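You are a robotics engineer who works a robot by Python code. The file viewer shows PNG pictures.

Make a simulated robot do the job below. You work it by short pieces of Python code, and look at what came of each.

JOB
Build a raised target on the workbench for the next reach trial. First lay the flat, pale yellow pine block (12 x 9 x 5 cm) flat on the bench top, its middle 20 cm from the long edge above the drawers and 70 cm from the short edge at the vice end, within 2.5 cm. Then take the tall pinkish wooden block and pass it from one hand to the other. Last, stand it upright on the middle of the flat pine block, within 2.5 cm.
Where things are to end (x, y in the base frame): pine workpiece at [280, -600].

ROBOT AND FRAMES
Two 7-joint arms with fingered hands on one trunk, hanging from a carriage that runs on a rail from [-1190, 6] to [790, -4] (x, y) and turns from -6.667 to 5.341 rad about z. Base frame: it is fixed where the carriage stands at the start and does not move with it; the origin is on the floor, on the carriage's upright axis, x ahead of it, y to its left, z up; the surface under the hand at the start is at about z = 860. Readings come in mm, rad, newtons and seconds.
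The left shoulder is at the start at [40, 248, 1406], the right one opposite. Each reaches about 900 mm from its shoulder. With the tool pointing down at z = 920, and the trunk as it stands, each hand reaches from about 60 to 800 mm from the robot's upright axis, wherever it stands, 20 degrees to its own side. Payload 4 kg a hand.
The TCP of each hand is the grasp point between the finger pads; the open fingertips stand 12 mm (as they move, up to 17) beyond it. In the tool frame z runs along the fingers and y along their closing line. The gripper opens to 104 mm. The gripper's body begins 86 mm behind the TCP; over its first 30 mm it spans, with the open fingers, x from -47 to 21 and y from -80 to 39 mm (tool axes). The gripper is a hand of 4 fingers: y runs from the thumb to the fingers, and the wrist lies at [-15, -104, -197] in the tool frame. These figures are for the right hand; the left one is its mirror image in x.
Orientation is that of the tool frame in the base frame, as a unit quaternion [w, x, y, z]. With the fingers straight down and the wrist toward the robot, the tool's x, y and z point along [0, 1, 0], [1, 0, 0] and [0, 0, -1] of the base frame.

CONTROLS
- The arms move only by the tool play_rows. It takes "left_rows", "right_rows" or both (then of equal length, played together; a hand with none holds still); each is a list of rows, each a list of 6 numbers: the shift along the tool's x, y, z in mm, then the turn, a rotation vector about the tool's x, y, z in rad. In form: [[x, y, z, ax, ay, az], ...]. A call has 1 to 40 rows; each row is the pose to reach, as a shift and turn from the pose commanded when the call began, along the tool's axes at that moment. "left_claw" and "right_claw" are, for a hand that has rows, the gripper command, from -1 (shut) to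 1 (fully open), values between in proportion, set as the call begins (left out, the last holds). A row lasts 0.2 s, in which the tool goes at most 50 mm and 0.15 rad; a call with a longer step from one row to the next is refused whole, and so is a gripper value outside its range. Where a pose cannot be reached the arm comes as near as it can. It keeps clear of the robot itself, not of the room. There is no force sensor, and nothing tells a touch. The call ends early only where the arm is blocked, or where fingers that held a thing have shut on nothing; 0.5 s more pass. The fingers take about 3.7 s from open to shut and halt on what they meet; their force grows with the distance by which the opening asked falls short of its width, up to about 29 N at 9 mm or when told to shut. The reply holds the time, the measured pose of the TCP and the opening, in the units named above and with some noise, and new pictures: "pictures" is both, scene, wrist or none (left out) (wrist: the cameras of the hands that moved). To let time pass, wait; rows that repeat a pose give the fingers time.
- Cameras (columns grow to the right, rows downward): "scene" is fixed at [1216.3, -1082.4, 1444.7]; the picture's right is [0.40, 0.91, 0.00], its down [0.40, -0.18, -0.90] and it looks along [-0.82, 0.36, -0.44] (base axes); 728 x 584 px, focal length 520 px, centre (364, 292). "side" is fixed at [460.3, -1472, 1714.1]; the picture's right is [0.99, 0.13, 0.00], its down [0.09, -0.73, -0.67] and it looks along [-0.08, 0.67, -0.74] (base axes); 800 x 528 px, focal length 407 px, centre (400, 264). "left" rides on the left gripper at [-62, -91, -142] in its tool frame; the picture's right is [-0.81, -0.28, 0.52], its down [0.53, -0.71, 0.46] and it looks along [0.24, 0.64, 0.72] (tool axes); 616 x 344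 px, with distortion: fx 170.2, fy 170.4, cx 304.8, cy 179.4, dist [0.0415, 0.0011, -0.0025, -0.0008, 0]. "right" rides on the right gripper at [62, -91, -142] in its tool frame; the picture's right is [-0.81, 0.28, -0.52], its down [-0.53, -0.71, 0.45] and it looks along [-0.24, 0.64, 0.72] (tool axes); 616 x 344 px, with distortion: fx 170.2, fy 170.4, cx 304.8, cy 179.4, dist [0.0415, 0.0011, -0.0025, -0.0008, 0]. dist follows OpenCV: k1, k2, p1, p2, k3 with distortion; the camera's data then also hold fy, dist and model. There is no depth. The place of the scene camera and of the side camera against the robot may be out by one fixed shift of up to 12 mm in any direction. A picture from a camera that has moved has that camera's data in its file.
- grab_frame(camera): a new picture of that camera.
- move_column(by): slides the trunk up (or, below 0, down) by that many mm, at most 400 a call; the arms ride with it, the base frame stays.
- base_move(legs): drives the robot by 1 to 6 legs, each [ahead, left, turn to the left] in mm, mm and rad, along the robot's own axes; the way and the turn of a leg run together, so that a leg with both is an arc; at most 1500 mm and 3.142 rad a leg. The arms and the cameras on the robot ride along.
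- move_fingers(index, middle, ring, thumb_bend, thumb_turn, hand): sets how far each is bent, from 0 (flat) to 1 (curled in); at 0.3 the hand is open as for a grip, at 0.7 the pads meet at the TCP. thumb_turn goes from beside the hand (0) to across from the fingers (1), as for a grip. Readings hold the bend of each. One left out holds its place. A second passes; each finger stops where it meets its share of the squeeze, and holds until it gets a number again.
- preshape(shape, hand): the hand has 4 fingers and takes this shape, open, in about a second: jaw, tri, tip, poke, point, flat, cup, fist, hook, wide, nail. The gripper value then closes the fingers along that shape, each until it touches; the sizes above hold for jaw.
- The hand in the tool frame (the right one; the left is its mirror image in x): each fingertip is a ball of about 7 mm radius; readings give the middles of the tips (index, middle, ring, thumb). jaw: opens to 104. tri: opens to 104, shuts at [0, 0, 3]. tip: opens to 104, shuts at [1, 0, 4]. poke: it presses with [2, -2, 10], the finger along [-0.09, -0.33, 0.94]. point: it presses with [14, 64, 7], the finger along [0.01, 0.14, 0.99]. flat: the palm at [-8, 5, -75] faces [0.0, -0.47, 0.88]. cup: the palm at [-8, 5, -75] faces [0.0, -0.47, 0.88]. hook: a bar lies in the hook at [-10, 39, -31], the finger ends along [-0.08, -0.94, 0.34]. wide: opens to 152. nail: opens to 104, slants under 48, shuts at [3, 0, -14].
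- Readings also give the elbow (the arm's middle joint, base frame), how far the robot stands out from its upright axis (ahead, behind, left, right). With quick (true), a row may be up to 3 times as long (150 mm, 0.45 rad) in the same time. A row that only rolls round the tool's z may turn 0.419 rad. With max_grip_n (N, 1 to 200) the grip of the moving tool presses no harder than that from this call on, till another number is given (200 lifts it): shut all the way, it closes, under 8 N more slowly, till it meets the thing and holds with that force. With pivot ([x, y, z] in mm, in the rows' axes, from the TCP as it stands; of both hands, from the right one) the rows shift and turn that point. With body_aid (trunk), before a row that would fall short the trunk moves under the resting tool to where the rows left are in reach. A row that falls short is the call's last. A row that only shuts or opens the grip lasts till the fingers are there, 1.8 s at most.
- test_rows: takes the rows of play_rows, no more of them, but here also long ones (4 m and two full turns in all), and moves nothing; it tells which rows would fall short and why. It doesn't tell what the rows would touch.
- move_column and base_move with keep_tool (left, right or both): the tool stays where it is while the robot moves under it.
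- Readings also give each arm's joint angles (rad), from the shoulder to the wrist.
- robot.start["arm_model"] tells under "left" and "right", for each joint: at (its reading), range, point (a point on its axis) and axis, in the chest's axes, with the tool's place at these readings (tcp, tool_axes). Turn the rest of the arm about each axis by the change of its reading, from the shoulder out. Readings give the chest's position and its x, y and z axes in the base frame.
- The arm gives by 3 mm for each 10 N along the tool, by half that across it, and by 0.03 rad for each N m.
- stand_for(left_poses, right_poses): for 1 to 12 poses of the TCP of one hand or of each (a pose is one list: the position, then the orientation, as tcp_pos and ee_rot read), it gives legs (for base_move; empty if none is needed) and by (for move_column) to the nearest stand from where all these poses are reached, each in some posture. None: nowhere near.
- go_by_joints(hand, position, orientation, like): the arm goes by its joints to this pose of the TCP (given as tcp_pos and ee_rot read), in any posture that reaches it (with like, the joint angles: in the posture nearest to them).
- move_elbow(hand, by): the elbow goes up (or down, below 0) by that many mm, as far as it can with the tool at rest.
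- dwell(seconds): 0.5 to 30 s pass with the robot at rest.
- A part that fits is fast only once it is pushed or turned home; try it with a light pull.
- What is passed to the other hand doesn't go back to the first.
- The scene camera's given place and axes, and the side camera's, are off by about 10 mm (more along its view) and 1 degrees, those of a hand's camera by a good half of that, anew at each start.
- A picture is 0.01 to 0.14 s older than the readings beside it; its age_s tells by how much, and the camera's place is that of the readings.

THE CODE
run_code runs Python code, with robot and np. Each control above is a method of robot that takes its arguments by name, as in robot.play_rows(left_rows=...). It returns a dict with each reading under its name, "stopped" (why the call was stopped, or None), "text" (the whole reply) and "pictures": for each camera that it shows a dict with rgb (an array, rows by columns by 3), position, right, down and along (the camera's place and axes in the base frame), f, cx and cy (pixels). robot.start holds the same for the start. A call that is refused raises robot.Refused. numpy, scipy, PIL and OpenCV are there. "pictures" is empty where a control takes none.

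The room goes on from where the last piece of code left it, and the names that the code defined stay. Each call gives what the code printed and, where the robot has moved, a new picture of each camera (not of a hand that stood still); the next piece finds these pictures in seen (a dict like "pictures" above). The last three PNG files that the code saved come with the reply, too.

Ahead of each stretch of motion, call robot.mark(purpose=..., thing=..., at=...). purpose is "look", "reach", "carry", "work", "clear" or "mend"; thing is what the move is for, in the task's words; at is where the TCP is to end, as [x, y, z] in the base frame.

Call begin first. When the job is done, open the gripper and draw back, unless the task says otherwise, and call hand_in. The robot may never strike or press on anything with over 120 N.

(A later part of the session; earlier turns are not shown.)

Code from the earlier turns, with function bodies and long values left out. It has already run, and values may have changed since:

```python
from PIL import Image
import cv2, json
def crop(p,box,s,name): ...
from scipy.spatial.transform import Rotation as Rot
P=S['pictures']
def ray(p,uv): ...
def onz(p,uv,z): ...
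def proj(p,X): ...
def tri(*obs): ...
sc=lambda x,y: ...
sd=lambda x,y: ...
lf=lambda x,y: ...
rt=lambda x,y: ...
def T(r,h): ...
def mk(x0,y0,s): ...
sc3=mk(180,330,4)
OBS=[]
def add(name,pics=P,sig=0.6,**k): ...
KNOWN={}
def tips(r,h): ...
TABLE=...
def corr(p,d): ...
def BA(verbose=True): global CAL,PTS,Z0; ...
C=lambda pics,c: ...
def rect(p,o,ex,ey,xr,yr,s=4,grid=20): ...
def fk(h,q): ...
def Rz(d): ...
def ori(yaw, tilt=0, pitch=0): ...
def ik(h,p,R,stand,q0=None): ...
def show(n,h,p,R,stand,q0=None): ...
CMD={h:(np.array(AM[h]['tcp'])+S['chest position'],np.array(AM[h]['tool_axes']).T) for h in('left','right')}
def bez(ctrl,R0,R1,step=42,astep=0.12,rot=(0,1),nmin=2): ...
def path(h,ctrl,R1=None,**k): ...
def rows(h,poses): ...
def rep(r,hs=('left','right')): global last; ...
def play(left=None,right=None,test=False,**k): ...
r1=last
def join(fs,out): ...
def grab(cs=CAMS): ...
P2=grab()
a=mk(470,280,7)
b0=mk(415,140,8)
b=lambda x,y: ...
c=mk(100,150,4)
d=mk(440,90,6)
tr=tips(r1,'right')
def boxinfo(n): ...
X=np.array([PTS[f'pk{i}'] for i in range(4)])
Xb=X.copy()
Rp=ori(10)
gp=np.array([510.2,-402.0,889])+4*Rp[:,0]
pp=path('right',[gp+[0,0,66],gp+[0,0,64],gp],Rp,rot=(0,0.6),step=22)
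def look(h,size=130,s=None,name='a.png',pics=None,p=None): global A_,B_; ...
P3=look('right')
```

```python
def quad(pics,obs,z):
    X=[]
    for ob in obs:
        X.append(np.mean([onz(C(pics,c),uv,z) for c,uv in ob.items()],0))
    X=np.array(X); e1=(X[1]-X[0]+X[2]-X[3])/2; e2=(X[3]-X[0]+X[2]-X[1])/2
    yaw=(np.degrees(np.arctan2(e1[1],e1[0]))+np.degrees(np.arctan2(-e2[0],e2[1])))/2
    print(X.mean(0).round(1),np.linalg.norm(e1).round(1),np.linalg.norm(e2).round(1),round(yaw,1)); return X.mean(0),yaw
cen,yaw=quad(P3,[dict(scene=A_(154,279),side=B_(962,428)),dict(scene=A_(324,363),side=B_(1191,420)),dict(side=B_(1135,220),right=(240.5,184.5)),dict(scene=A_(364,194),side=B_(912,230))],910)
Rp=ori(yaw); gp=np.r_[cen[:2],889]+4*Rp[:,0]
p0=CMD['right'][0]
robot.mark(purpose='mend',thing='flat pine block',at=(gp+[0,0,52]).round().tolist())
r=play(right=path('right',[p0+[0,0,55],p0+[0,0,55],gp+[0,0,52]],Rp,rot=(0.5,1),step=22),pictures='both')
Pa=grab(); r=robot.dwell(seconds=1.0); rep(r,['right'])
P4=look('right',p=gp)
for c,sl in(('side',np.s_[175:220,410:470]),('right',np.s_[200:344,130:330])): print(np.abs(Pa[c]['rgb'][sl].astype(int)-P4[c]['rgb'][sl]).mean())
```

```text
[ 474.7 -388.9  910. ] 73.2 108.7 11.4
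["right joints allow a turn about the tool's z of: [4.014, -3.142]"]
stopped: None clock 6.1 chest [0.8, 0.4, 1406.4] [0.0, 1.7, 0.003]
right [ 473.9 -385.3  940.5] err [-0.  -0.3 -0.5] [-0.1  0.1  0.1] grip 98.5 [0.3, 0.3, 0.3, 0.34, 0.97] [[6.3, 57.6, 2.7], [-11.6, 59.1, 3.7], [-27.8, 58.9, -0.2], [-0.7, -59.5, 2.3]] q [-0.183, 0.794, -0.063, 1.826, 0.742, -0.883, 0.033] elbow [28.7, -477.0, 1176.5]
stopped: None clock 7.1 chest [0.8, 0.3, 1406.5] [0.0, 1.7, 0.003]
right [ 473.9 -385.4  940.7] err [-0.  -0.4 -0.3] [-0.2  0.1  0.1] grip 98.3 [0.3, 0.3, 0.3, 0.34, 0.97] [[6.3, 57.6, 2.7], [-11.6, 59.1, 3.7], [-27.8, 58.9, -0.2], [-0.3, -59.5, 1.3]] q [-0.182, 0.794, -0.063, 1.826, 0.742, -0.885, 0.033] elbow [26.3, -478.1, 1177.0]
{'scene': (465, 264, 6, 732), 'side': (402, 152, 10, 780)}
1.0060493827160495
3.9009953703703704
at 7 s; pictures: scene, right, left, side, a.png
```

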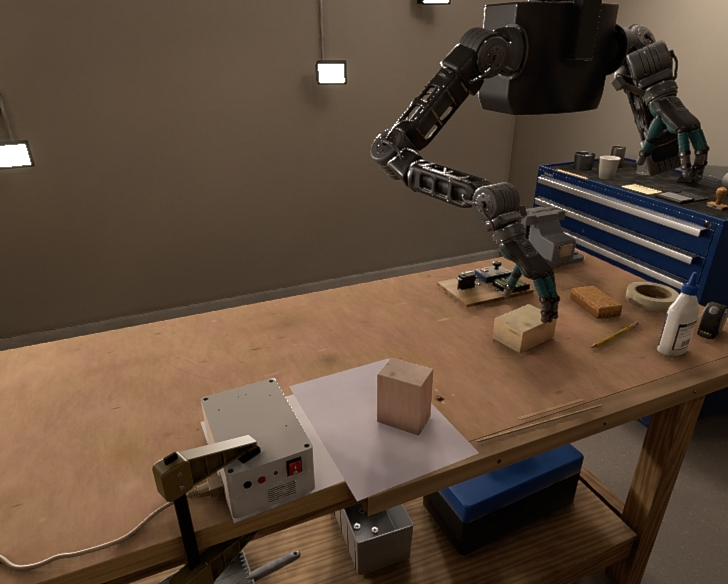

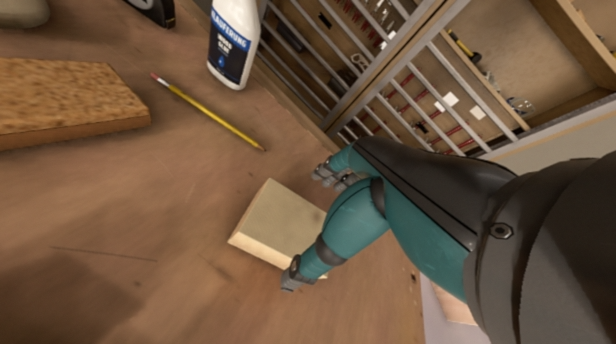

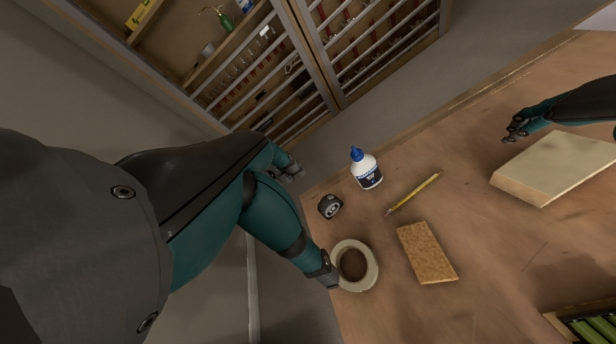

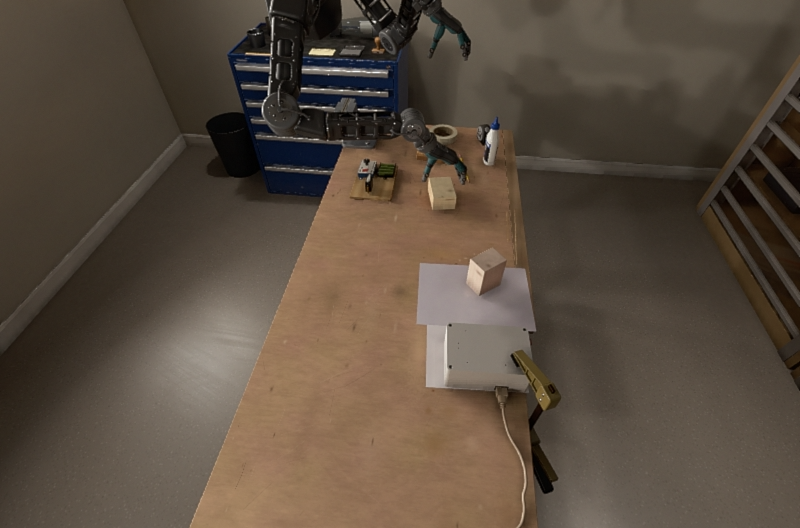

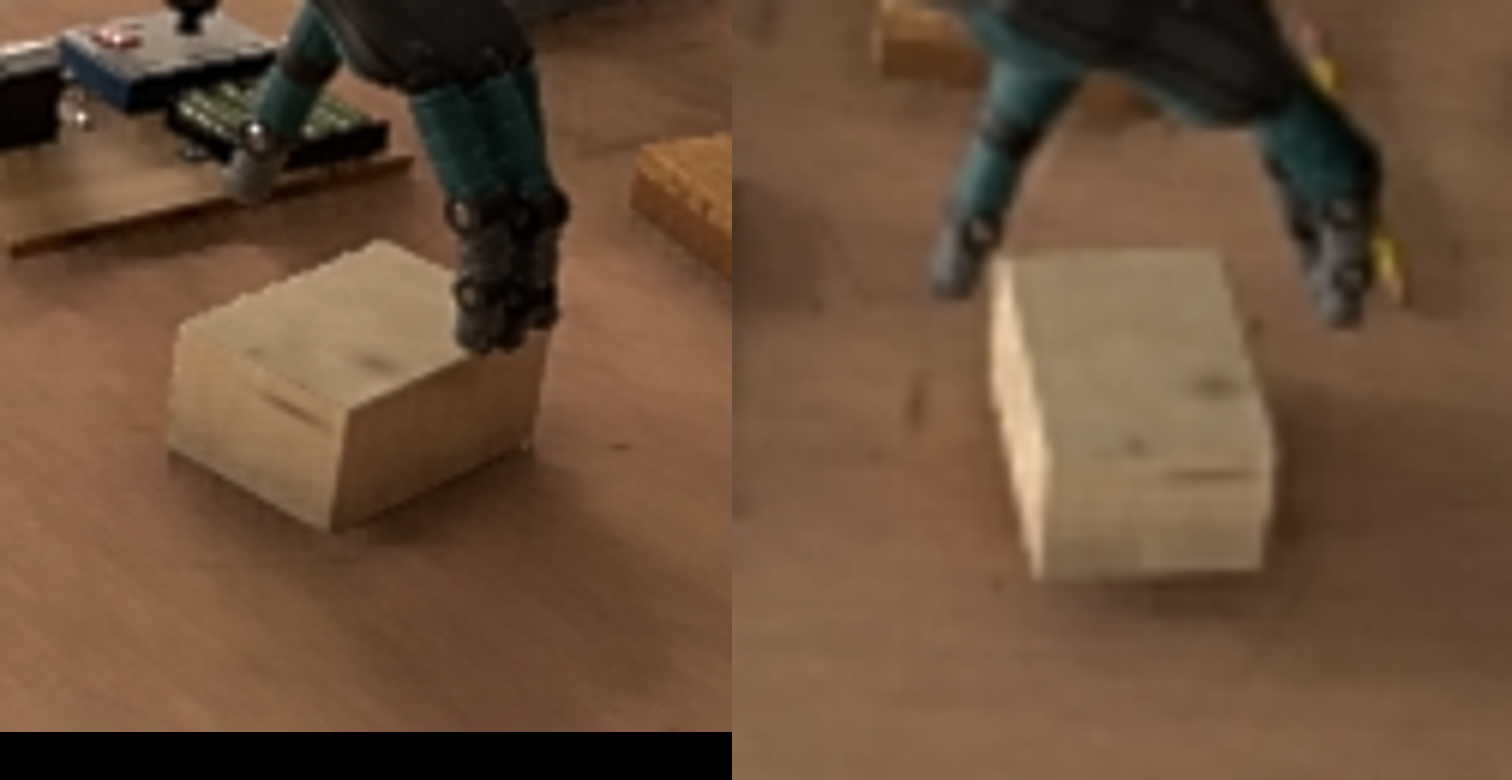

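```python
robot.mark(purpose='reach',thing='flat pine block',at=gp.round().tolist())
r=play(right=path('right',[gp],step=20))
if np.linalg.norm(np.array(r['right_tcp_pos'])-gp)<4:
    r=play(right=[CMD['right']],right_claw=-1)
P5=look('right')
```

```text
["right joints allow a turn about the tool's z of: [3.84, -2.967]"]
stopped: None clock 8.3 chest [0.8, 0.3, 1406.5] [0.0, 1.7, 0.003]
right [ 475.5 -386.6  888.9] err [ 1.6 -1.6 -0.1] [-0.1  0.1  0.1] grip 98.3 [0.3, 0.3, 0.3, 0.34, 0.97] [[6.3, 57.6, 2.7], [-11.6, 59.1, 3.7], [-27.8, 58.9, -0.2], [-0.3, -59.5, 1.3]] q [-0.15, 0.737, -0.131, 1.688, 0.723, -0.78, -0.031] elbow [34.3, -462.5, 1162.7]
["right joints allow a turn about the tool's z of: [3.84, -2.967]"]
stopped: None clock 10.2 chest [0.7, 0.3, 1406.5] [0.0, 1.7, 0.003]
right [ 475.  -386.4  888.4] err [ 1.1 -1.4 -0.6] [-0.   0.3  0.1] grip 64.5 [0.43, 0.43, 0.43, 0.48, 0.99] [[6.2, 41.8, 4.9], [-11.9, 42.4, 3.8], [-27.9, 41.9, -0.2], [1.4, -41.4, 2.5]] q [-0.148, 0.737, -0.133, 1.688, 0.723, -0.782, -0.031] elbow [34.3, -462.5, 1162.7]
{'scene': (465, 264, 6, 732), 'side': (402, 152, 10, 780)}
at 10 s; pictures: scene, right, side, a.png
```

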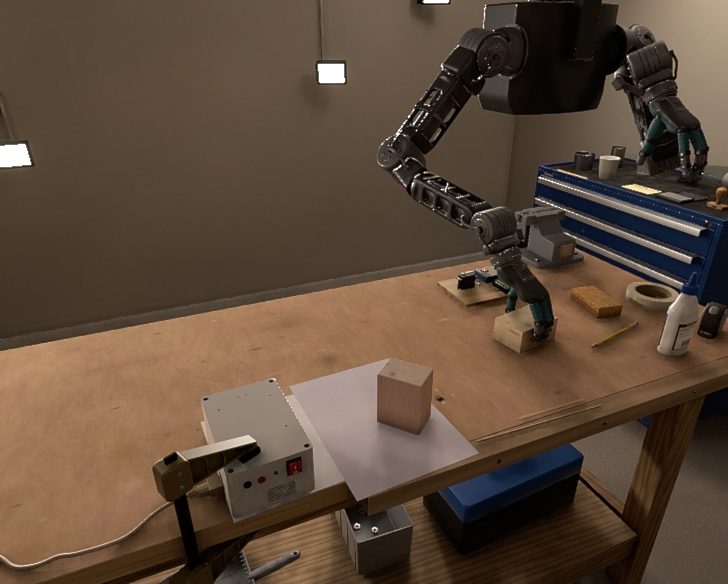

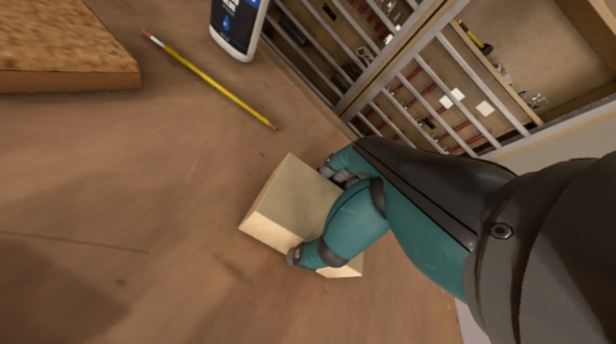

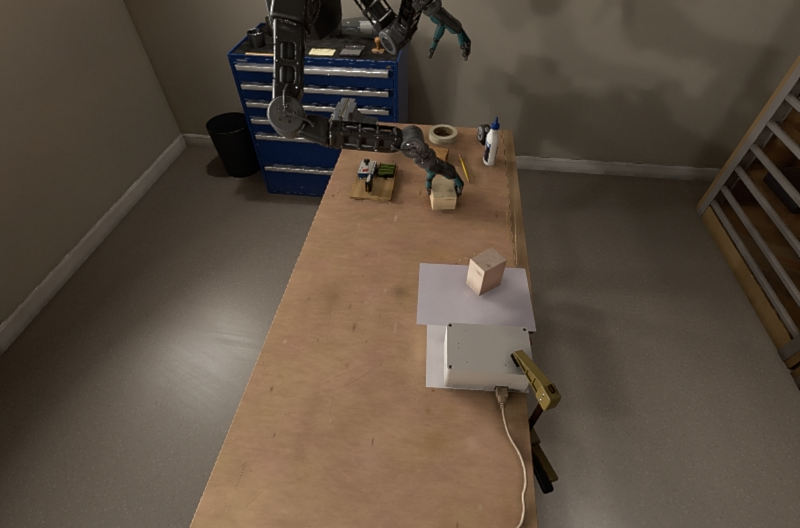

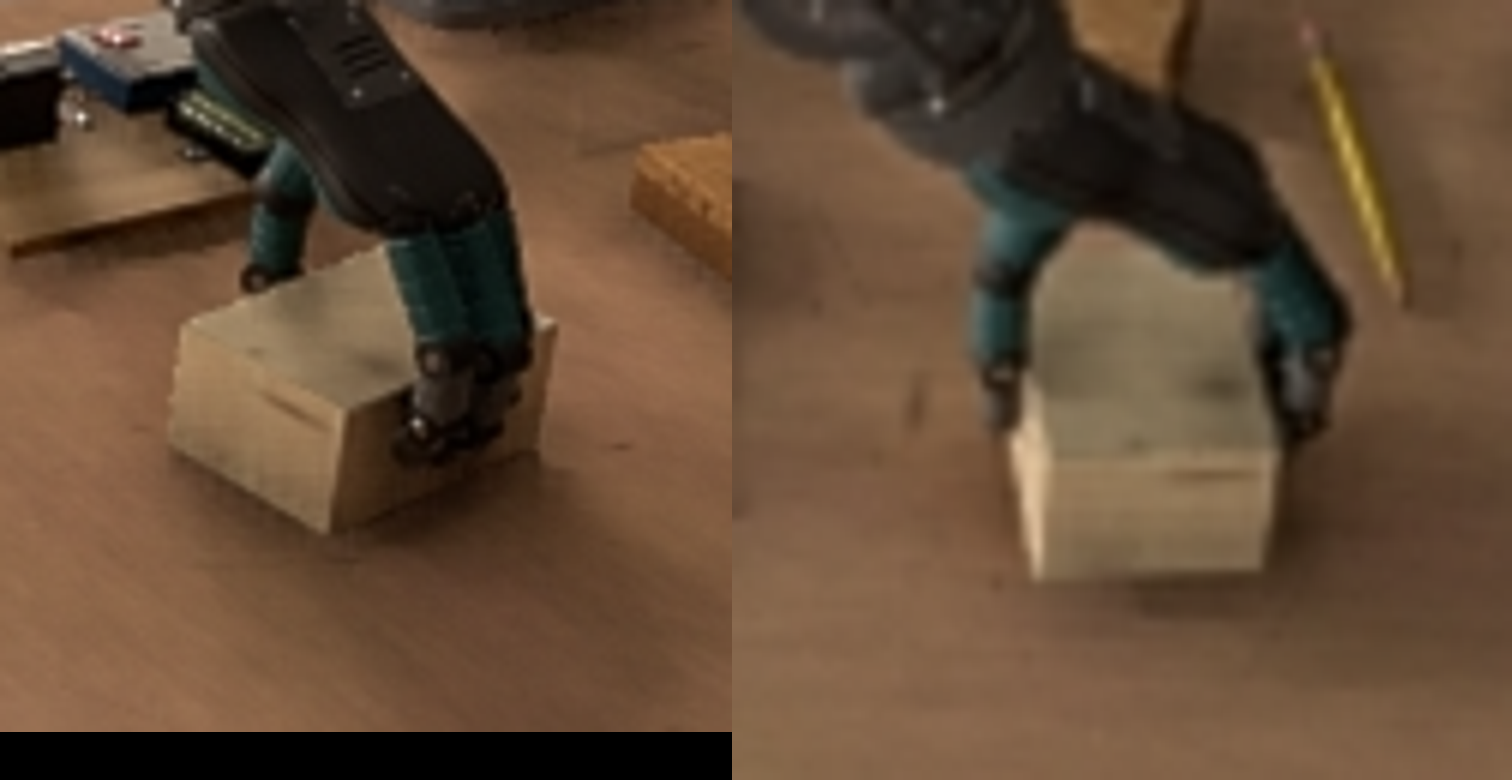

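```python
cen,yaw=quad(P5,[dict(scene=A_(183,325),side=B_(1052,456)),dict(scene=A_(346,414),side=B_(1281,450)),dict(scene=A_(559,320),right=(290,152)),dict(right=(254,210))],910)
p,R=T(last,'right'); off=R.T@(np.r_[cen[:2],885.5]-p); print(off)
Rt=ori(-90+(11.4-yaw)); tp=np.array([280,-600,885.5])-Rt@off; print(tp)
p0=CMD['right'][0]
pp=path('right',[p0+[0,0,130],tp+[0,0,150],tp+[0,0,18]],Rt,rot=(0.06,0.95),astep=0.145)
t=play(right=pp+[(tp,Rt),(tp+[0,0,120],Rt)],test=True)
q=last['right_joint angles']
for p_,R_ in pp[::4]+[pp[-1]]: q=show(p_.round(),'right',p_,R_,(0,0,1406),q)
for s in np.linspace(0,1,5): q=show(s,'right',tp+[0,0,120],Rt,(300*s,-90*s,1406),q)
def pose(p,R):
    q=Rot.from_matrix(R).as_quat(); return [float(v) for v in list(p)+[q[3],q[0],q[1],q[2]]]
print(robot.stand_for(left_poses=[pose([604,-745,935],ori(-50,-25)),pose([380,-580,1060],ori(-90,-25))],right_poses=[pose([280,-600,955],ori(-90,60)),pose([360,-580,1030],ori(-90,60))]))
```

```text
[ 476.7 -387.9  910. ] 72.0 109.5 9.7
[-1.76531021  1.40887386  2.89111946]
[ 281.72242528 -598.53900826  888.39111946]
21 rows: every row is in reach
right fingertips at the last pose, as now bent (base frame): [[289.0, -641.0, 1004.0], [272.0, -642.0, 1004.0], [255.0, -643.0, 1008.0], [282.0, -558.0, 1005.0]]
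[ 474. -385.  896.] right [-0.13  0.88 -0.25  1.72  0.73 -0.71  0.12] err 0.0 elbow [  43. -493. 1191.] wrist [ 374. -421. 1094.]
[ 453. -408.  955.] right [-0.21  1.18 -0.29  1.94  0.54 -0.76  0.79] err 0.0 elbow [  41. -545. 1270.] wrist [ 348. -417. 1152.]
[ 389. -479.  994.] right [ 0.08  1.67 -0.81  2.14  0.37 -0.87  1.79] err 0.0 elbow [  61. -573. 1416.] wrist [ 294. -433. 1192.]
[ 318. -558.  982.] right [ 0.32  1.75 -1.16  2.12  0.45 -1.03  2.19] err 0.0 elbow [  42. -573. 1437.] wrist [ 261. -470. 1180.]
[ 283. -597.  925.] right [ 0.25  1.61 -1.16  1.93  0.57 -1.13  2.44] err 0.0 elbow [  56. -574. 1395.] wrist [ 265. -493. 1123.]
[ 282. -599.  906.] right [ 0.15  1.57 -1.08  1.88  0.54 -1.12  2.45] err 0.0 elbow [  59. -573. 1380.] wrist [ 264. -495. 1104.]
0.0 right [ 0.47  1.82 -1.26  2.11  0.7  -1.17  2.34] err 0.0 elbow [  26. -570. 1455.] wrist [ 264. -495. 1206.]
0.25 right [ 0.54  1.41 -1.06  2.05  0.56 -1.42  2.  ] err 0.0 elbow [ -54. -557. 1346.] wrist [ 264. -495. 1206.]
0.5 right [ 0.79  1.03 -1.21  1.92  0.45 -1.46  1.71] err 0.0 elbow [ -82. -492. 1279.] wrist [ 264. -495. 1206.]
0.75 right [ 0.92  0.69 -1.31  1.73  0.42 -1.38  1.45] err 0.0 elbow [ -75. -405. 1250.] wrist [ 264. -495. 1206.]
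1.0 right [ 0.98  0.35 -1.34  1.48  0.44 -1.23  1.16] err 0.0 elbow [ -33. -305. 1237.] wrist [ 264. -495. 1206.]
{'stopped': None, 'text': 'legs: [[368.9, -2.0, 0.0], [0.0, 0.0, -1.571]]\nby: -300.0', 'legs': [[368.9, -2.0, 0.0], [0.0, 0.0, -1.571]], 'by': -300.0, 'pictures': {}}
at 10 s; pictures: scene, side
```

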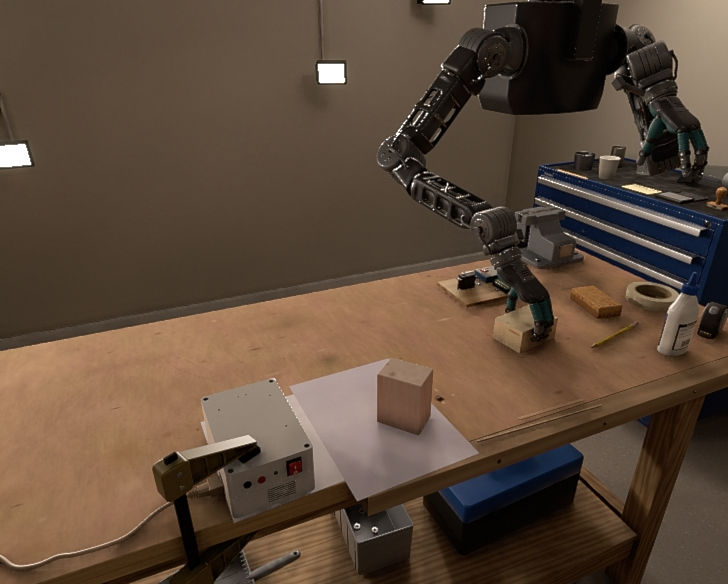

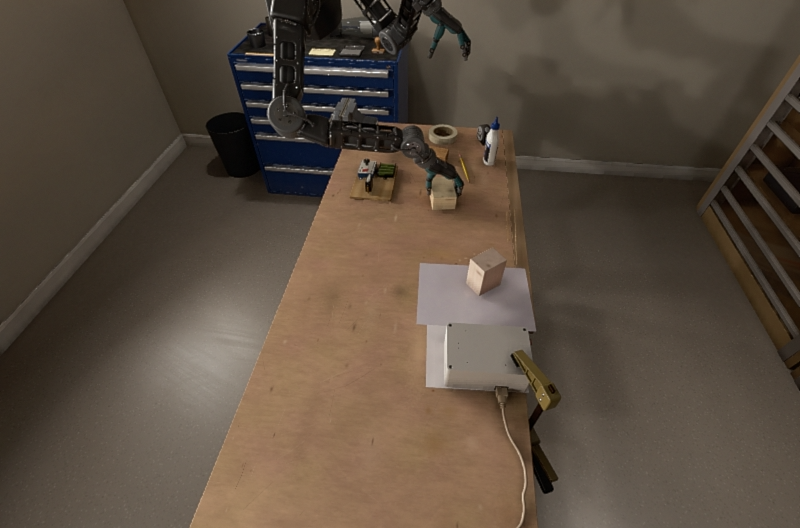

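```python
Rt=ori(0+(11.4-yaw)); tp=np.array([280,-600,885.5])-Rt@off; print(tp)
p0=CMD['right'][0]
pp=path('right',[p0+[0,0,120],tp+[0,0,125],tp+[0,0,16]],Rt,rot=(0.1,0.9),step=38)
robot.mark(purpose='carry',thing='flat pine block',at=tp.round().tolist())
r=play(right=pp)
P6=look('right')
```

```text
[ 278.53900826 -598.27757472  888.39111946]
["right joints allow a turn about the tool's z of: [4.538, -2.793]"]
stopped: None clock 13.4 chest [0.8, 0.5, 1405.9] [0.0, 1.7, 0.003]
right [ 278.4 -597.5  902.6] err [-0.1  0.8 -1.8] [-0.3 -0.  -0.1] grip 62.3 [0.43, 0.43, 0.43, 0.49, 0.99] [[6.2, 41.8, 4.9], [-11.9, 42.4, 3.8], [-26.3, 43.1, 0.7], [0.3, -41.4, 3.3]] q [-0.819, 0.67, 0.607, 1.689, 1.316, -0.709, -0.653] elbow [-122.0, -463.8, 1222.4]
{'scene': (337, 243, 7, 798), 'side': (328, 182, 9, 792)}
at 13 s; pictures: scene, right, side, a.png
```

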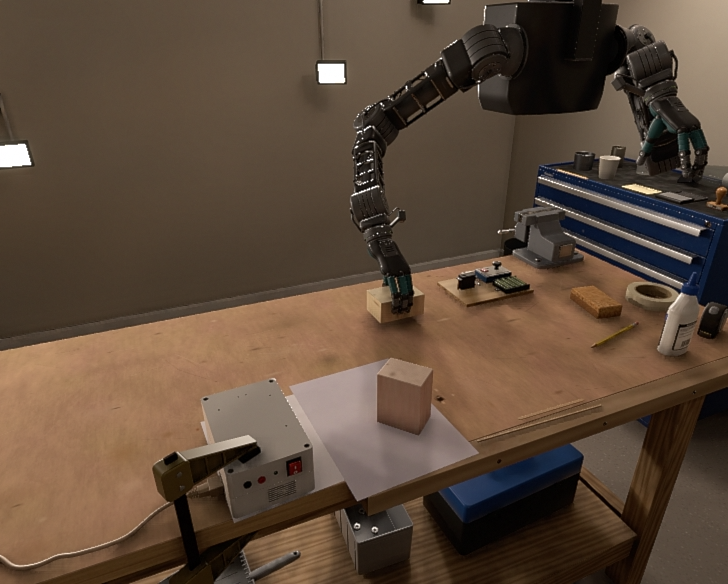

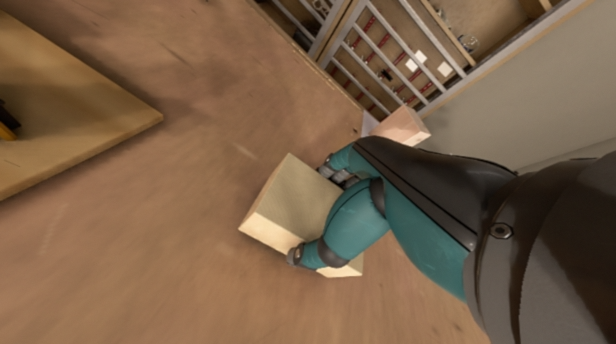

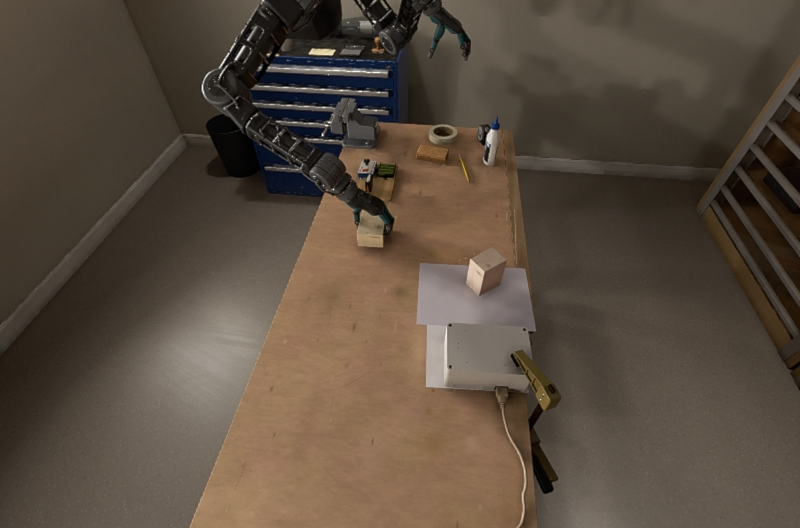

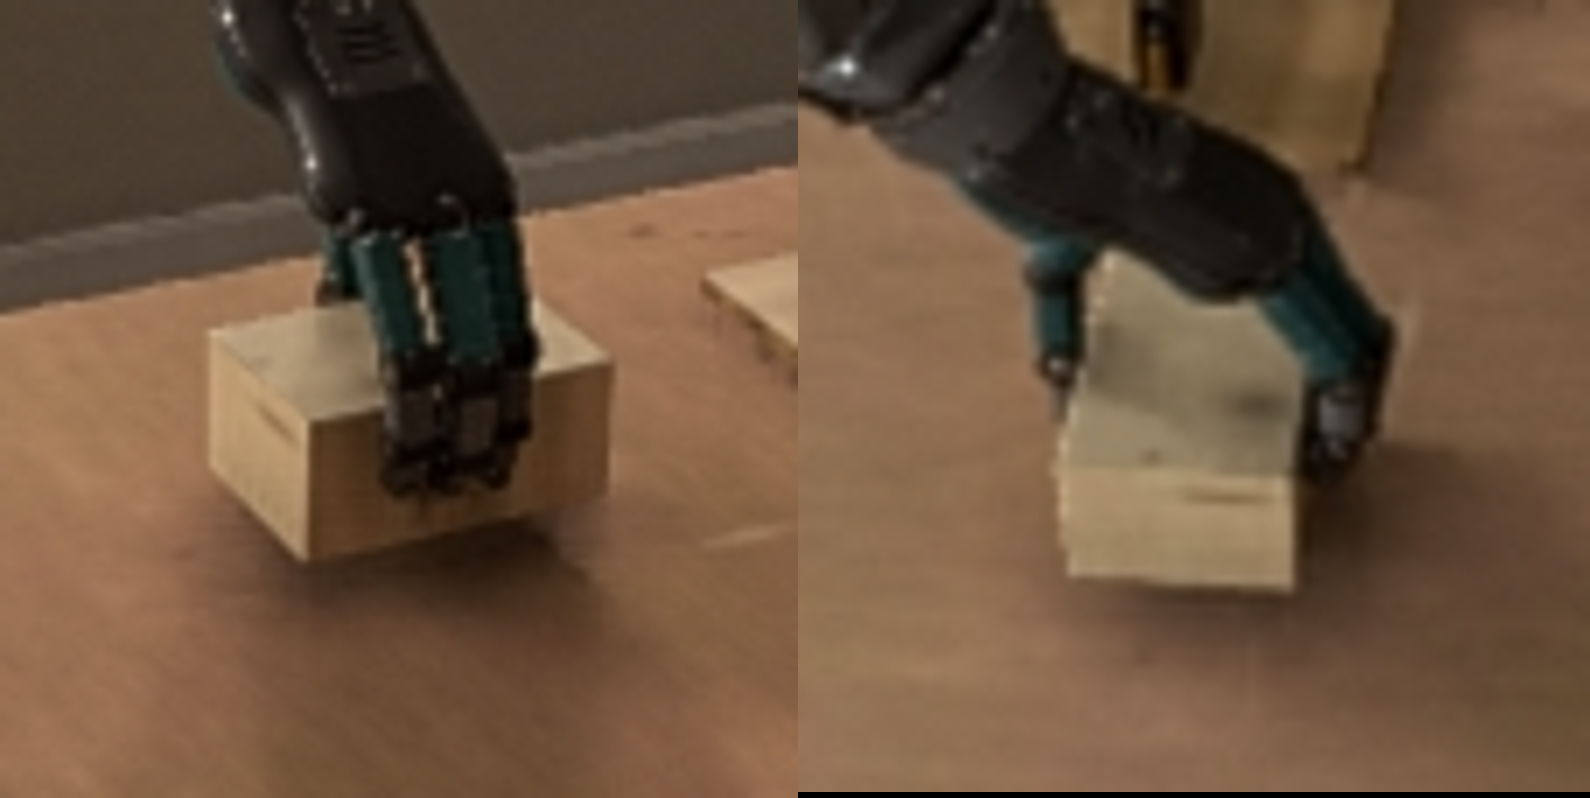

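```python
r=play(right=path('right',[tp+[0,0,-0.5]],step=8))
home=np.array([450,-350,1080.])
robot.mark(purpose='clear',thing='flat pine block',at=home.tolist())
r=play(right=[CMD['right']],right_claw=1)
p0=CMD['right'][0]
pp=path('right',[p0+[0,0,150],p0+[0,0,200],home],ori(0,62),rot=(0.2,1),astep=0.145)
t=play(right=pp,test=True)
if r['right_grip_width']>90 and 'every row' in t['text']:
    r=play(right=pp)
P7=look('right',p=np.array([280,-600,890.]),size=100)
```

```text
["right joints allow a turn about the tool's z of: [4.538, -2.793]"]
stopped: None clock 14.3 chest [0.8, 0.2, 1406.1] [0.0, 1.7, 0.003]
right [ 279.5 -597.6  887.8] err [ 1.   0.7 -0.1] [-0.2  0.2 -0.1] grip 62.3 [0.43, 0.43, 0.43, 0.49, 0.99] [[6.2, 41.8, 4.9], [-11.9, 42.4, 3.8], [-26.3, 43.1, 0.7], [0.3, -41.4, 3.3]] q [-0.789, 0.667, 0.572, 1.648, 1.319, -0.691, -0.679] elbow [-116.0, -463.6, 1214.8]
["right joints allow a turn about the tool's z of: [4.538, -2.793]"]
stopped: None clock 16.3 chest [0.8, 0.3, 1405.9] [0.0, 1.7, 0.003]
right [ 279.7 -597.9  886.3] err [ 1.2  0.4 -1.6] [-0.3 -0.  -0.1] grip 95.7 [0.3, 0.3, 0.3, 0.35, 0.97] [[6.4, 58.9, 3.4], [-11.6, 59.7, 3.2], [-28.0, 60.0, -0.3], [0.2, -60.0, 1.4]] q [-0.787, 0.665, 0.571, 1.644, 1.321, -0.688, -0.684] elbow [-113.6, -461.1, 1216.1]
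15 rows: every row is in reach
right fingertips at the last pose, as now bent (base frame): [[509.0, -345.0, 1084.0], [510.0, -352.0, 1068.0], [510.0, -364.0, 1055.0], [390.0, -349.0, 1079.0]]
["right joints allow a turn about the tool's z of: [3.491, -1.745]"]
stopped: None clock 20.0 chest [0.7, 0.2, 1406.1] [0.0, 1.7, 0.003]
right [ 448.6 -349.6 1080.3] err [-1.4  0.4  0.3] [-0. -0. -0.] grip 95.7 [0.3, 0.3, 0.3, 0.35, 0.97] [[6.4, 58.9, 3.4], [-11.6, 59.7, 3.2], [-28.0, 60.0, -0.3], [0.2, -60.0, 1.4]] q [-0.29, 0.679, 0.335, 1.745, 1.82, -1.077, -0.016] elbow [-1.3, -458.2, 1160.5]
{'scene': (351, 263, 9, 774), 'side': (340, 197, 12, 792)}
at 21 s; pictures: scene, right, side, a.png
```

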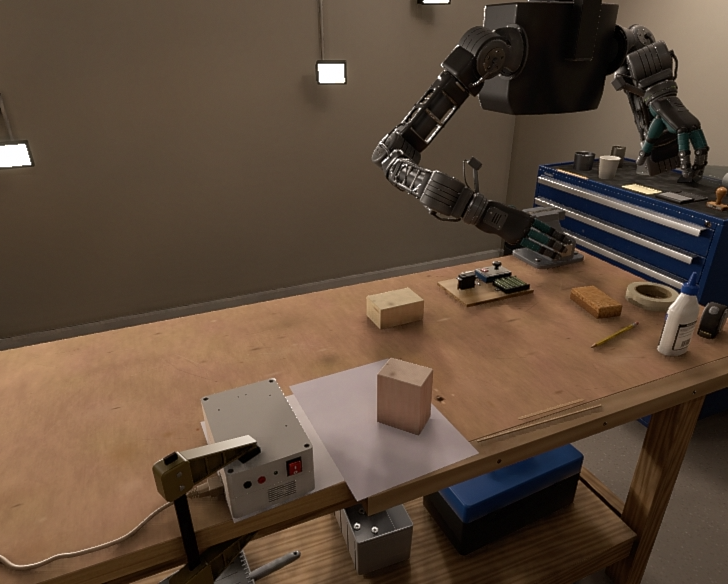

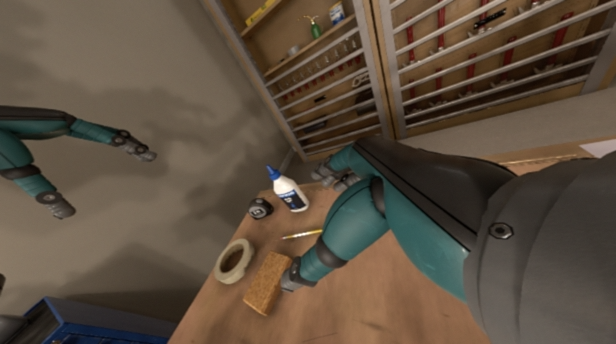

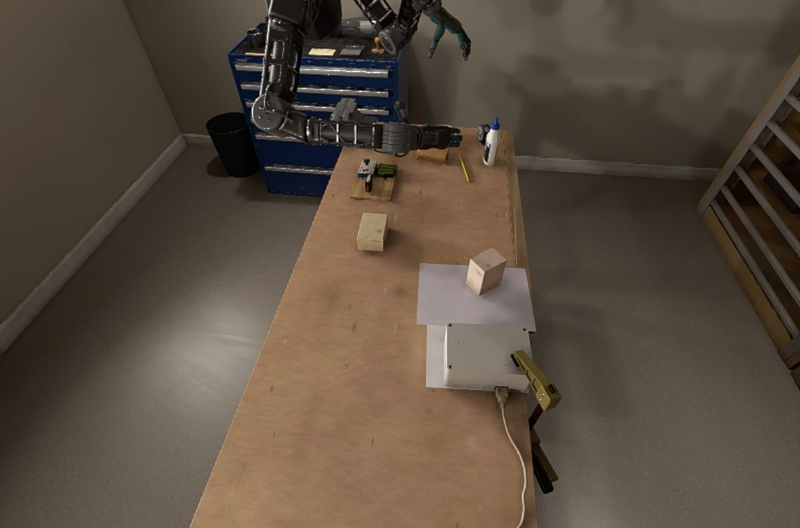

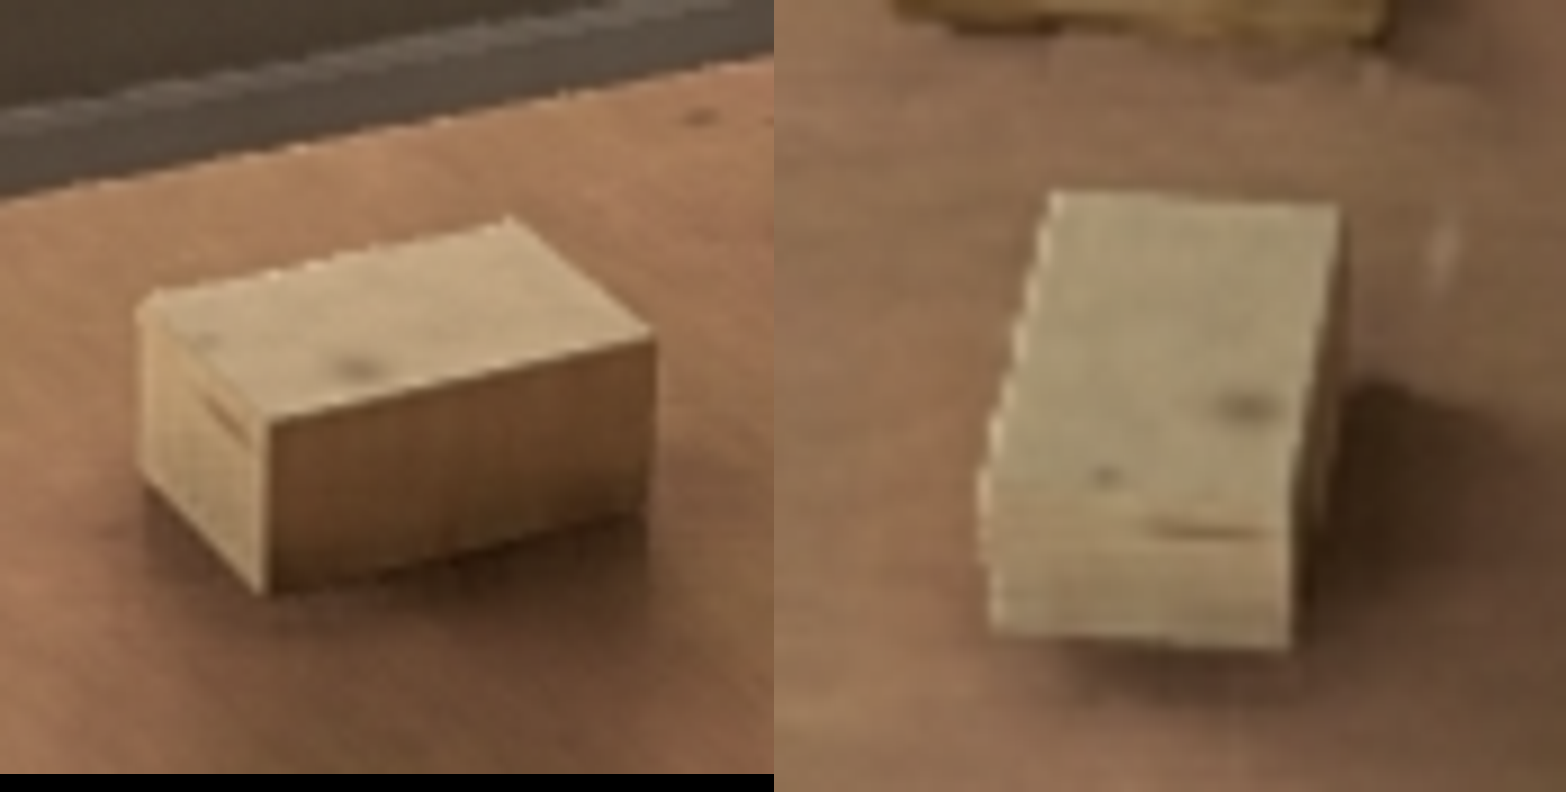

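```python
pc,pyaw=quad(P7,[dict(scene=A_(140,299),side=B_(980,487)),dict(scene=A_(270,420),side=B_(1291,502)),dict(scene=A_(659,333),side=B_(1339,206)),dict(scene=A_(513,218),side=B_(1052,190))],910)
robot.mark(purpose='reach',thing='tall pinkish wooden block',at=[612,-738,940])
r=robot.base_move(legs=[[0,0,-1.574],[2,350,0]])
print(r['text'])
for h in('left','right'): CMD[h]=T(r,h)
last=r
P8=look('left',p=np.array([604,-745,920.]),size=100)
```

```text
[ 278.9 -598.   910. ] 73.4 108.4 1.5
clock: 27.1
left_tcp_pos: [293.3, -459.2, 1190.6]
left_ee_rot: [0.0, 1.0, -0.002, 0.0]
left_grip_width: 103.5
left_shape: jaw
left_bend: [0.3, 0.3, 0.3, 0.3, 0.97]
left_fingertips: [[-6.2, 57.7, 3.5], [10.6, 58.8, 4.1], [28.1, 60.5, 0.1], [-0.2, -58.6, 1.8]]
left_joint angles: [0.641, -0.054, -0.859, 1.97, -0.042, -2.009, 0.841]
left_elbow: [556.4, -251.4, 1156.0]
right_tcp_pos: [-1.0, -450.1, 1079.6]
right_ee_rot: [0.001, 0.857, -0.002, 0.515]
right_grip_width: 95.7
right_shape: jaw
right_bend: [0.3, 0.3, 0.3, 0.35, 0.97]
right_fingertips: [[6.4, 58.9, 3.4], [-11.6, 59.7, 3.2], [-28.0, 60.0, -0.3], [0.2, -60.0, 1.4]]
right_joint angles: [-0.29, 0.679, 0.335, 1.745, 1.82, -1.075, -0.016]
right_elbow: [-112.0, 3.2, 1161.7]
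trunk travel left (down, up): [-528.0, 235.0]
robot x, y, heading: [348.1, 1.0, -1.574]
stands out: [532.0, 94.0, 315.0, 595.0]
chest position: [349.2, -0.7, 1405.2]
chest axes: [[-0.0017, -1.0, -0.0002], [1.0, -0.0017, 0.0001], [-0.0001, -0.0002, 1.0]]
{'scene': (344, 330, 6, 720), 'side': (448, 231, 10, 760)}
at 28 s; pictures: scene, right, left, side, a.png
```

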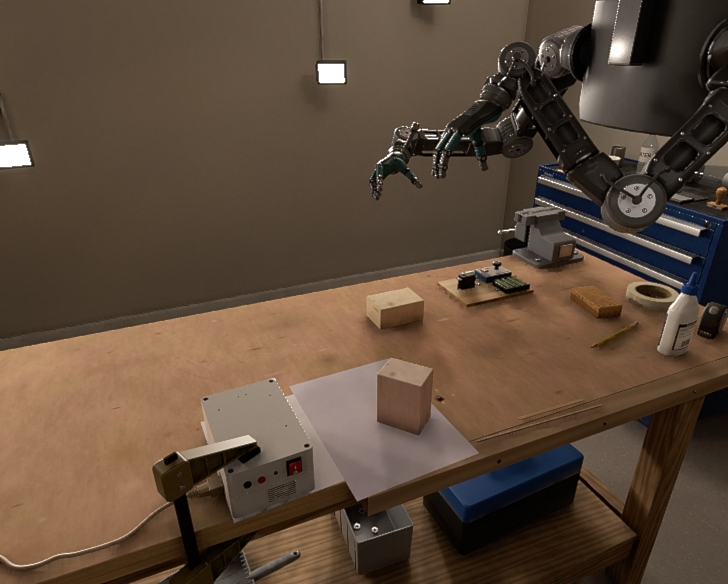

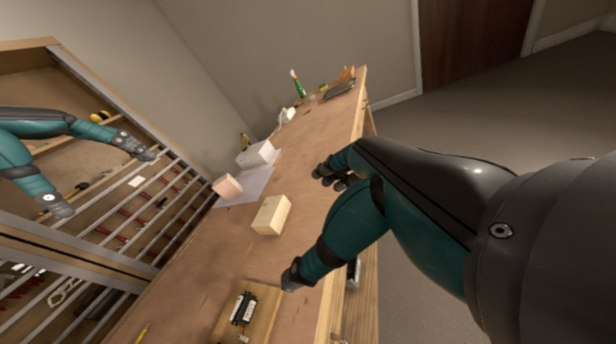

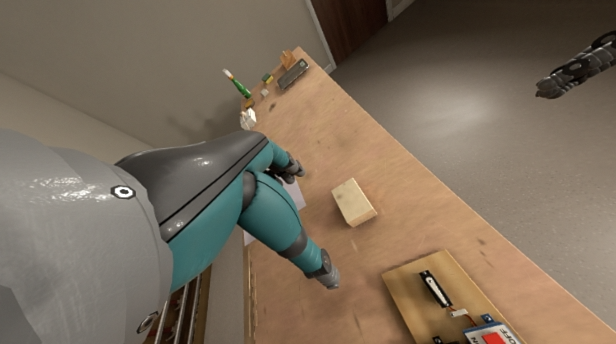

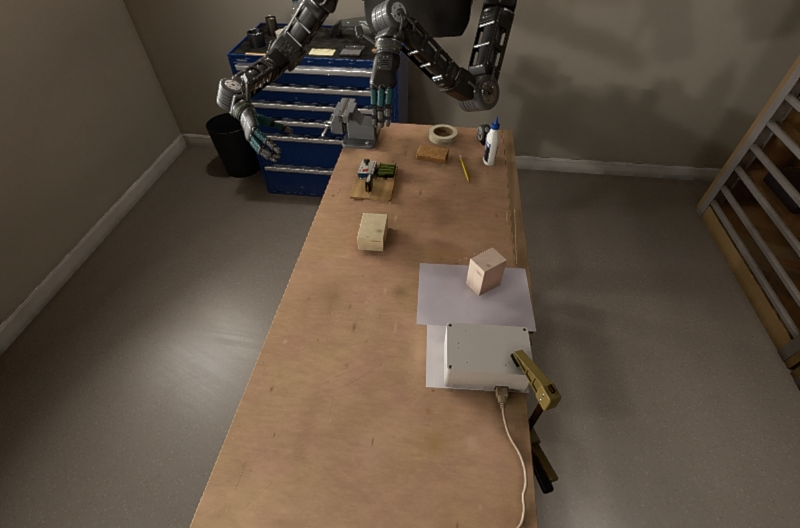

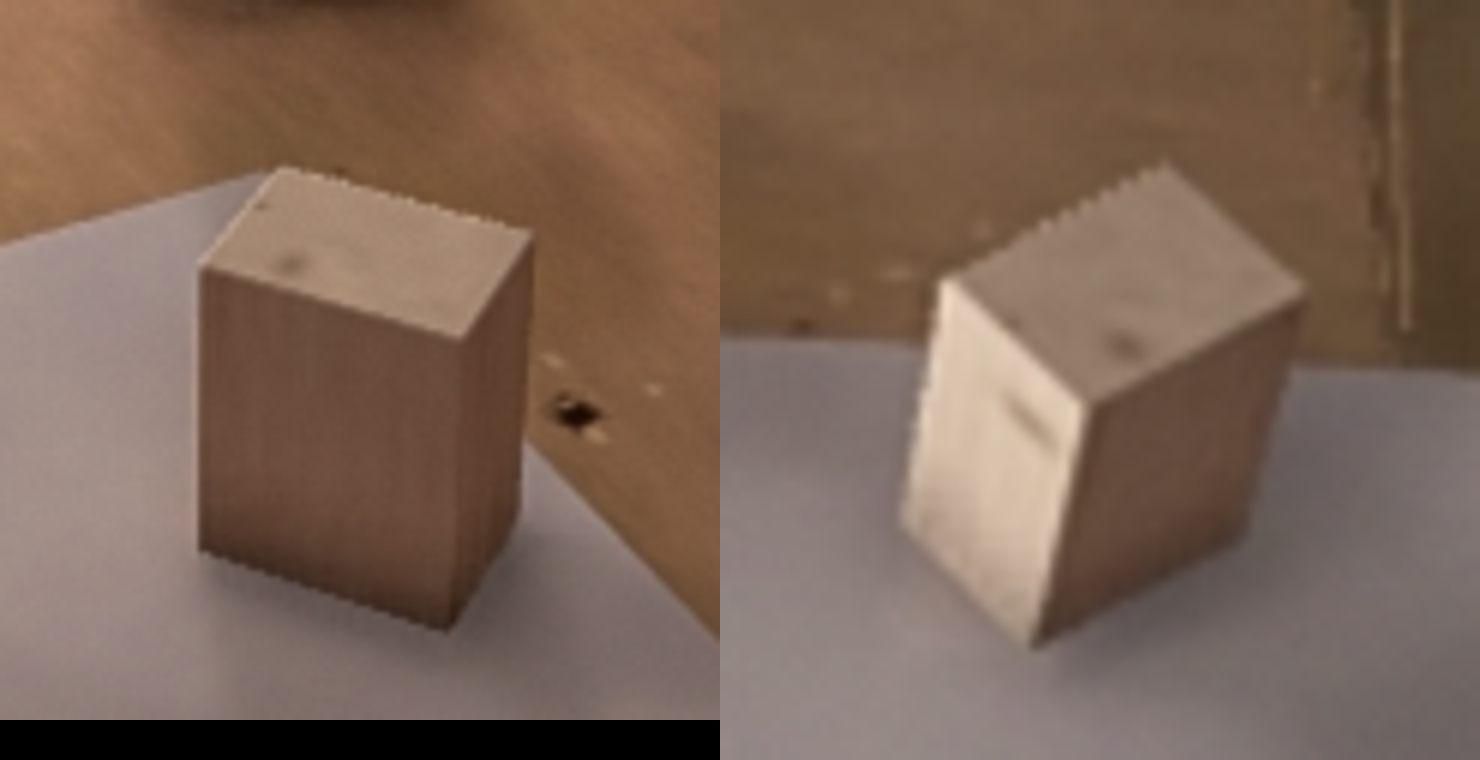

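```python
ST=(349.2,-90.1,1405.2)
kc=np.array([603.5,-744.6,861.5]); kyaw=39.8; u=Rz(kyaw)[:,0]
RL=ori(kyaw-90,-45); gl=kc+11*u+[0,0,78]
pre=gl+15*u+[0,0,72]
pl=path('left',[pre+[-60,20,130],pre],RL,rot=(0,0.9))
t=play(left=pl+[(gl,RL)],test=True)
def elbowclear(p,R):
    w=p+R@np.array([15,-104,-197]); s=np.array([597.5,-41,1405.2]); d=np.linalg.norm(w-s); a,b=326,353
    x=(a*a-b*b+d*d)/(2*d); rr=np.sqrt(max(a*a-x*x,0)); n=(w-s)/d; c=s+n*x; g=PTS['glue']-c
    return round(d),round(float(np.hypot(g@n,np.linalg.norm(g-(g@n)*n)-rr)))
q=last['left_joint angles']
for p_,R_ in pl[::2]+[(gl,RL)]: q=show((p_.round(),elbowclear(p_,R_)),'left',p_,R_,ST,q)
HO=np.array([370,-600,1000.])
show(elbowclear(HO+[11,0,78],ori(-90,-45)),'left',HO+[11,0,78],ori(-90,-45),ST,q)
show('ho','right',HO+[-15,0,42],ori(-90,62),ST,last['right_joint angles'])
show('pl','right',[265,-598,952],ori(-90,62),ST,last['right_joint angles'])
```

```text
17 rows: every row is in reach
left fingertips at the last pose, as now bent (base frame): [[644.0, -784.0, 942.0], [654.0, -778.0, 929.0], [666.0, -769.0, 920.0], [573.0, -691.0, 938.0]]
(array([ 302., -467., 1189.]), (425, 167)) left [ 1.03  0.23 -1.15  1.97  0.46 -1.89  1.3 ] err 0.1 elbow [ 642. -323. 1249.] wrist [ 319. -361. 1385.]
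(array([ 334., -496., 1183.]), (419, 146)) left [ 1.3   0.43 -1.4   2.    0.69 -1.63  1.57] err 0.1 elbow [ 706. -338. 1328.] wrist [ 359. -383. 1374.]
(array([ 381., -539., 1171.]), (420, 121)) left [ 1.36  0.6  -1.5   1.99  0.69 -1.42  1.68] err 0.0 elbow [ 755. -320. 1349.] wrist [ 416. -416. 1354.]
(array([ 438., -589., 1153.]), (435, 101)) left [ 1.14  0.73 -1.31  1.93  0.56 -1.28  1.66] err 0.0 elbow [ 790. -283. 1304.] wrist [ 481. -452. 1325.]
(array([ 497., -640., 1128.]), (466, 92)) left [ 0.88  0.76 -1.04  1.81  0.46 -1.11  1.62] err 0.0 elbow [ 801. -246. 1256.] wrist [ 546. -488. 1286.]
(array([ 552., -683., 1095.]), (507, 91)) left [ 0.65  0.68 -0.75  1.64  0.38 -0.94  1.55] err 0.0 elbow [ 785. -218. 1207.] wrist [ 602. -519. 1238.]
(array([ 595., -713., 1056.]), (545, 95)) left [ 0.51  0.55 -0.53  1.46  0.33 -0.78  1.47] err 0.0 elbow [ 755. -204. 1171.] wrist [ 643. -538. 1187.]
(array([ 618., -726., 1022.]), (574, 102)) left [ 0.5   0.5  -0.47  1.31  0.36 -0.66  1.37] err 0.0 elbow [ 741. -205. 1163.] wrist [ 667. -550. 1150.]
(array([ 612., -738.,  940.]), (623, 119)) left [ 0.55  0.39 -0.52  1.    0.33 -0.43  1.33] err 0.0 elbow [ 707. -223. 1159.] wrist [ 660. -561. 1068.]
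(501, 76) left [ 0.59  0.55 -0.79  1.66  0.82 -0.75  0.98] err 0.0 elbow [ 747. -218. 1177.] wrist [ 531. -496. 1207.]
ho right [ 0.38  0.31 -0.56  1.47  1.1  -0.59  0.55] err 0.0 elbow [  18. -179. 1122.] wrist [ 174. -496. 1121.]
pl right [ 0.29  0.29 -0.36  1.23  1.5  -0.66 -0.05] err 0.0 elbow [  18. -156. 1113.] wrist [  84. -494. 1031.]
at 30 s; pictures: scene, side
```

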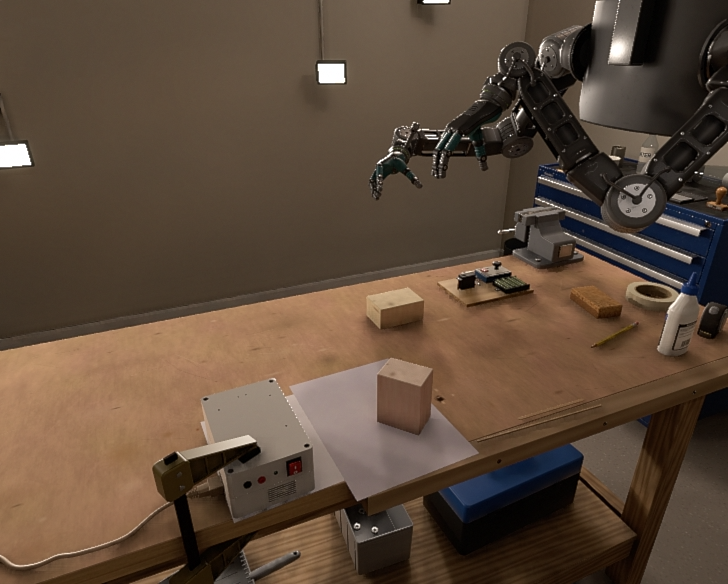

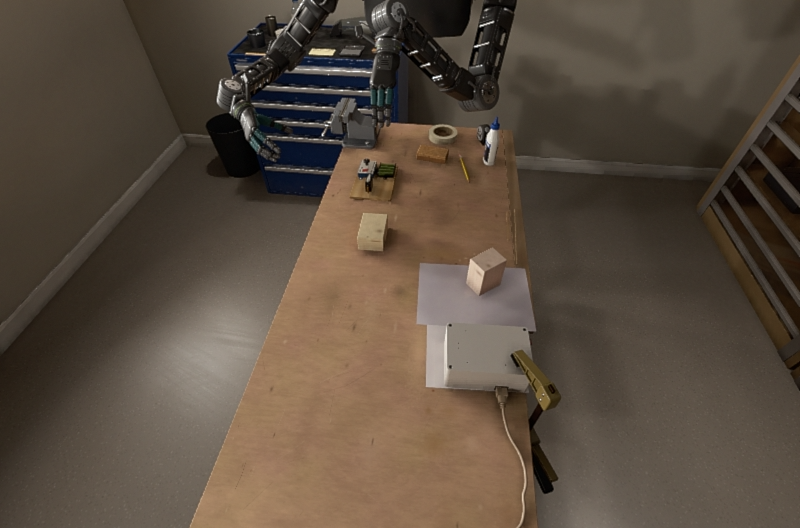

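```python
robot.mark(purpose='reach',thing='tall pinkish wooden block',at=gl.round().tolist())
r=play(left=pl)
P9=look('left',p=np.array([604,-745,950.]),size=120)
def boxpts(c,R,dims=(74.4,53.2,96.5)):
    a,b,h=dims; return np.array([c+R@np.array([sx*a/2,sy*b/2,z]) for z in(h,0) for sx,sy in((-1,-1),(1,-1),(1,1),(-1,1))])
def overlay(pics,c,X,name,box=None,s=3):
    im=Image.fromarray(pics[c]['rgb']); box=box or (0,0,im.width,im.height); im=im.crop(box); im=np.array(im.resize((im.width*s,im.height*s),Image.BICUBIC))
    for i,uv in enumerate((proj(C(pics,c),X)-box[:2])*s):
        cv2.circle(im,tuple(int(v) for v in uv),3,(0,255,0),-1); cv2.putText(im,str(i),tuple(int(v)+5 for v in uv),0,0.5,(0,255,0))
    Image.fromarray(im).save(name)
overlay(P9,'left',boxpts(kc,Rz(kyaw)),'b.png',(150,120,450,344),4)
```

```text
["left joints allow a turn about the tool's z of: [0.524, -1.745]"]
stopped: None clock 33.6 chest [349.6, -0.9, 1405.2] [348.6, 1.0, -1.574]
left [ 623.9 -726.7 1013.4] err [0.4 1.3 1.9] [-0.2  0.1  0. ] grip 103.7 [0.3, 0.3, 0.3, 0.3, 0.97] [[-6.2, 57.7, 3.5], [10.6, 58.8, 4.1], [28.1, 60.5, 0.1], [-0.2, -58.6, 1.8]] q [0.443, 0.393, -0.295, 1.29, 0.346, -0.67, 1.185] elbow [713.2, -200.2, 1142.0]
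{'scene': (330, 301, 5, 740), 'side': (442, 215, 8, 736)}
at 34 s; pictures: scene, left, side, a.png, b.png
```

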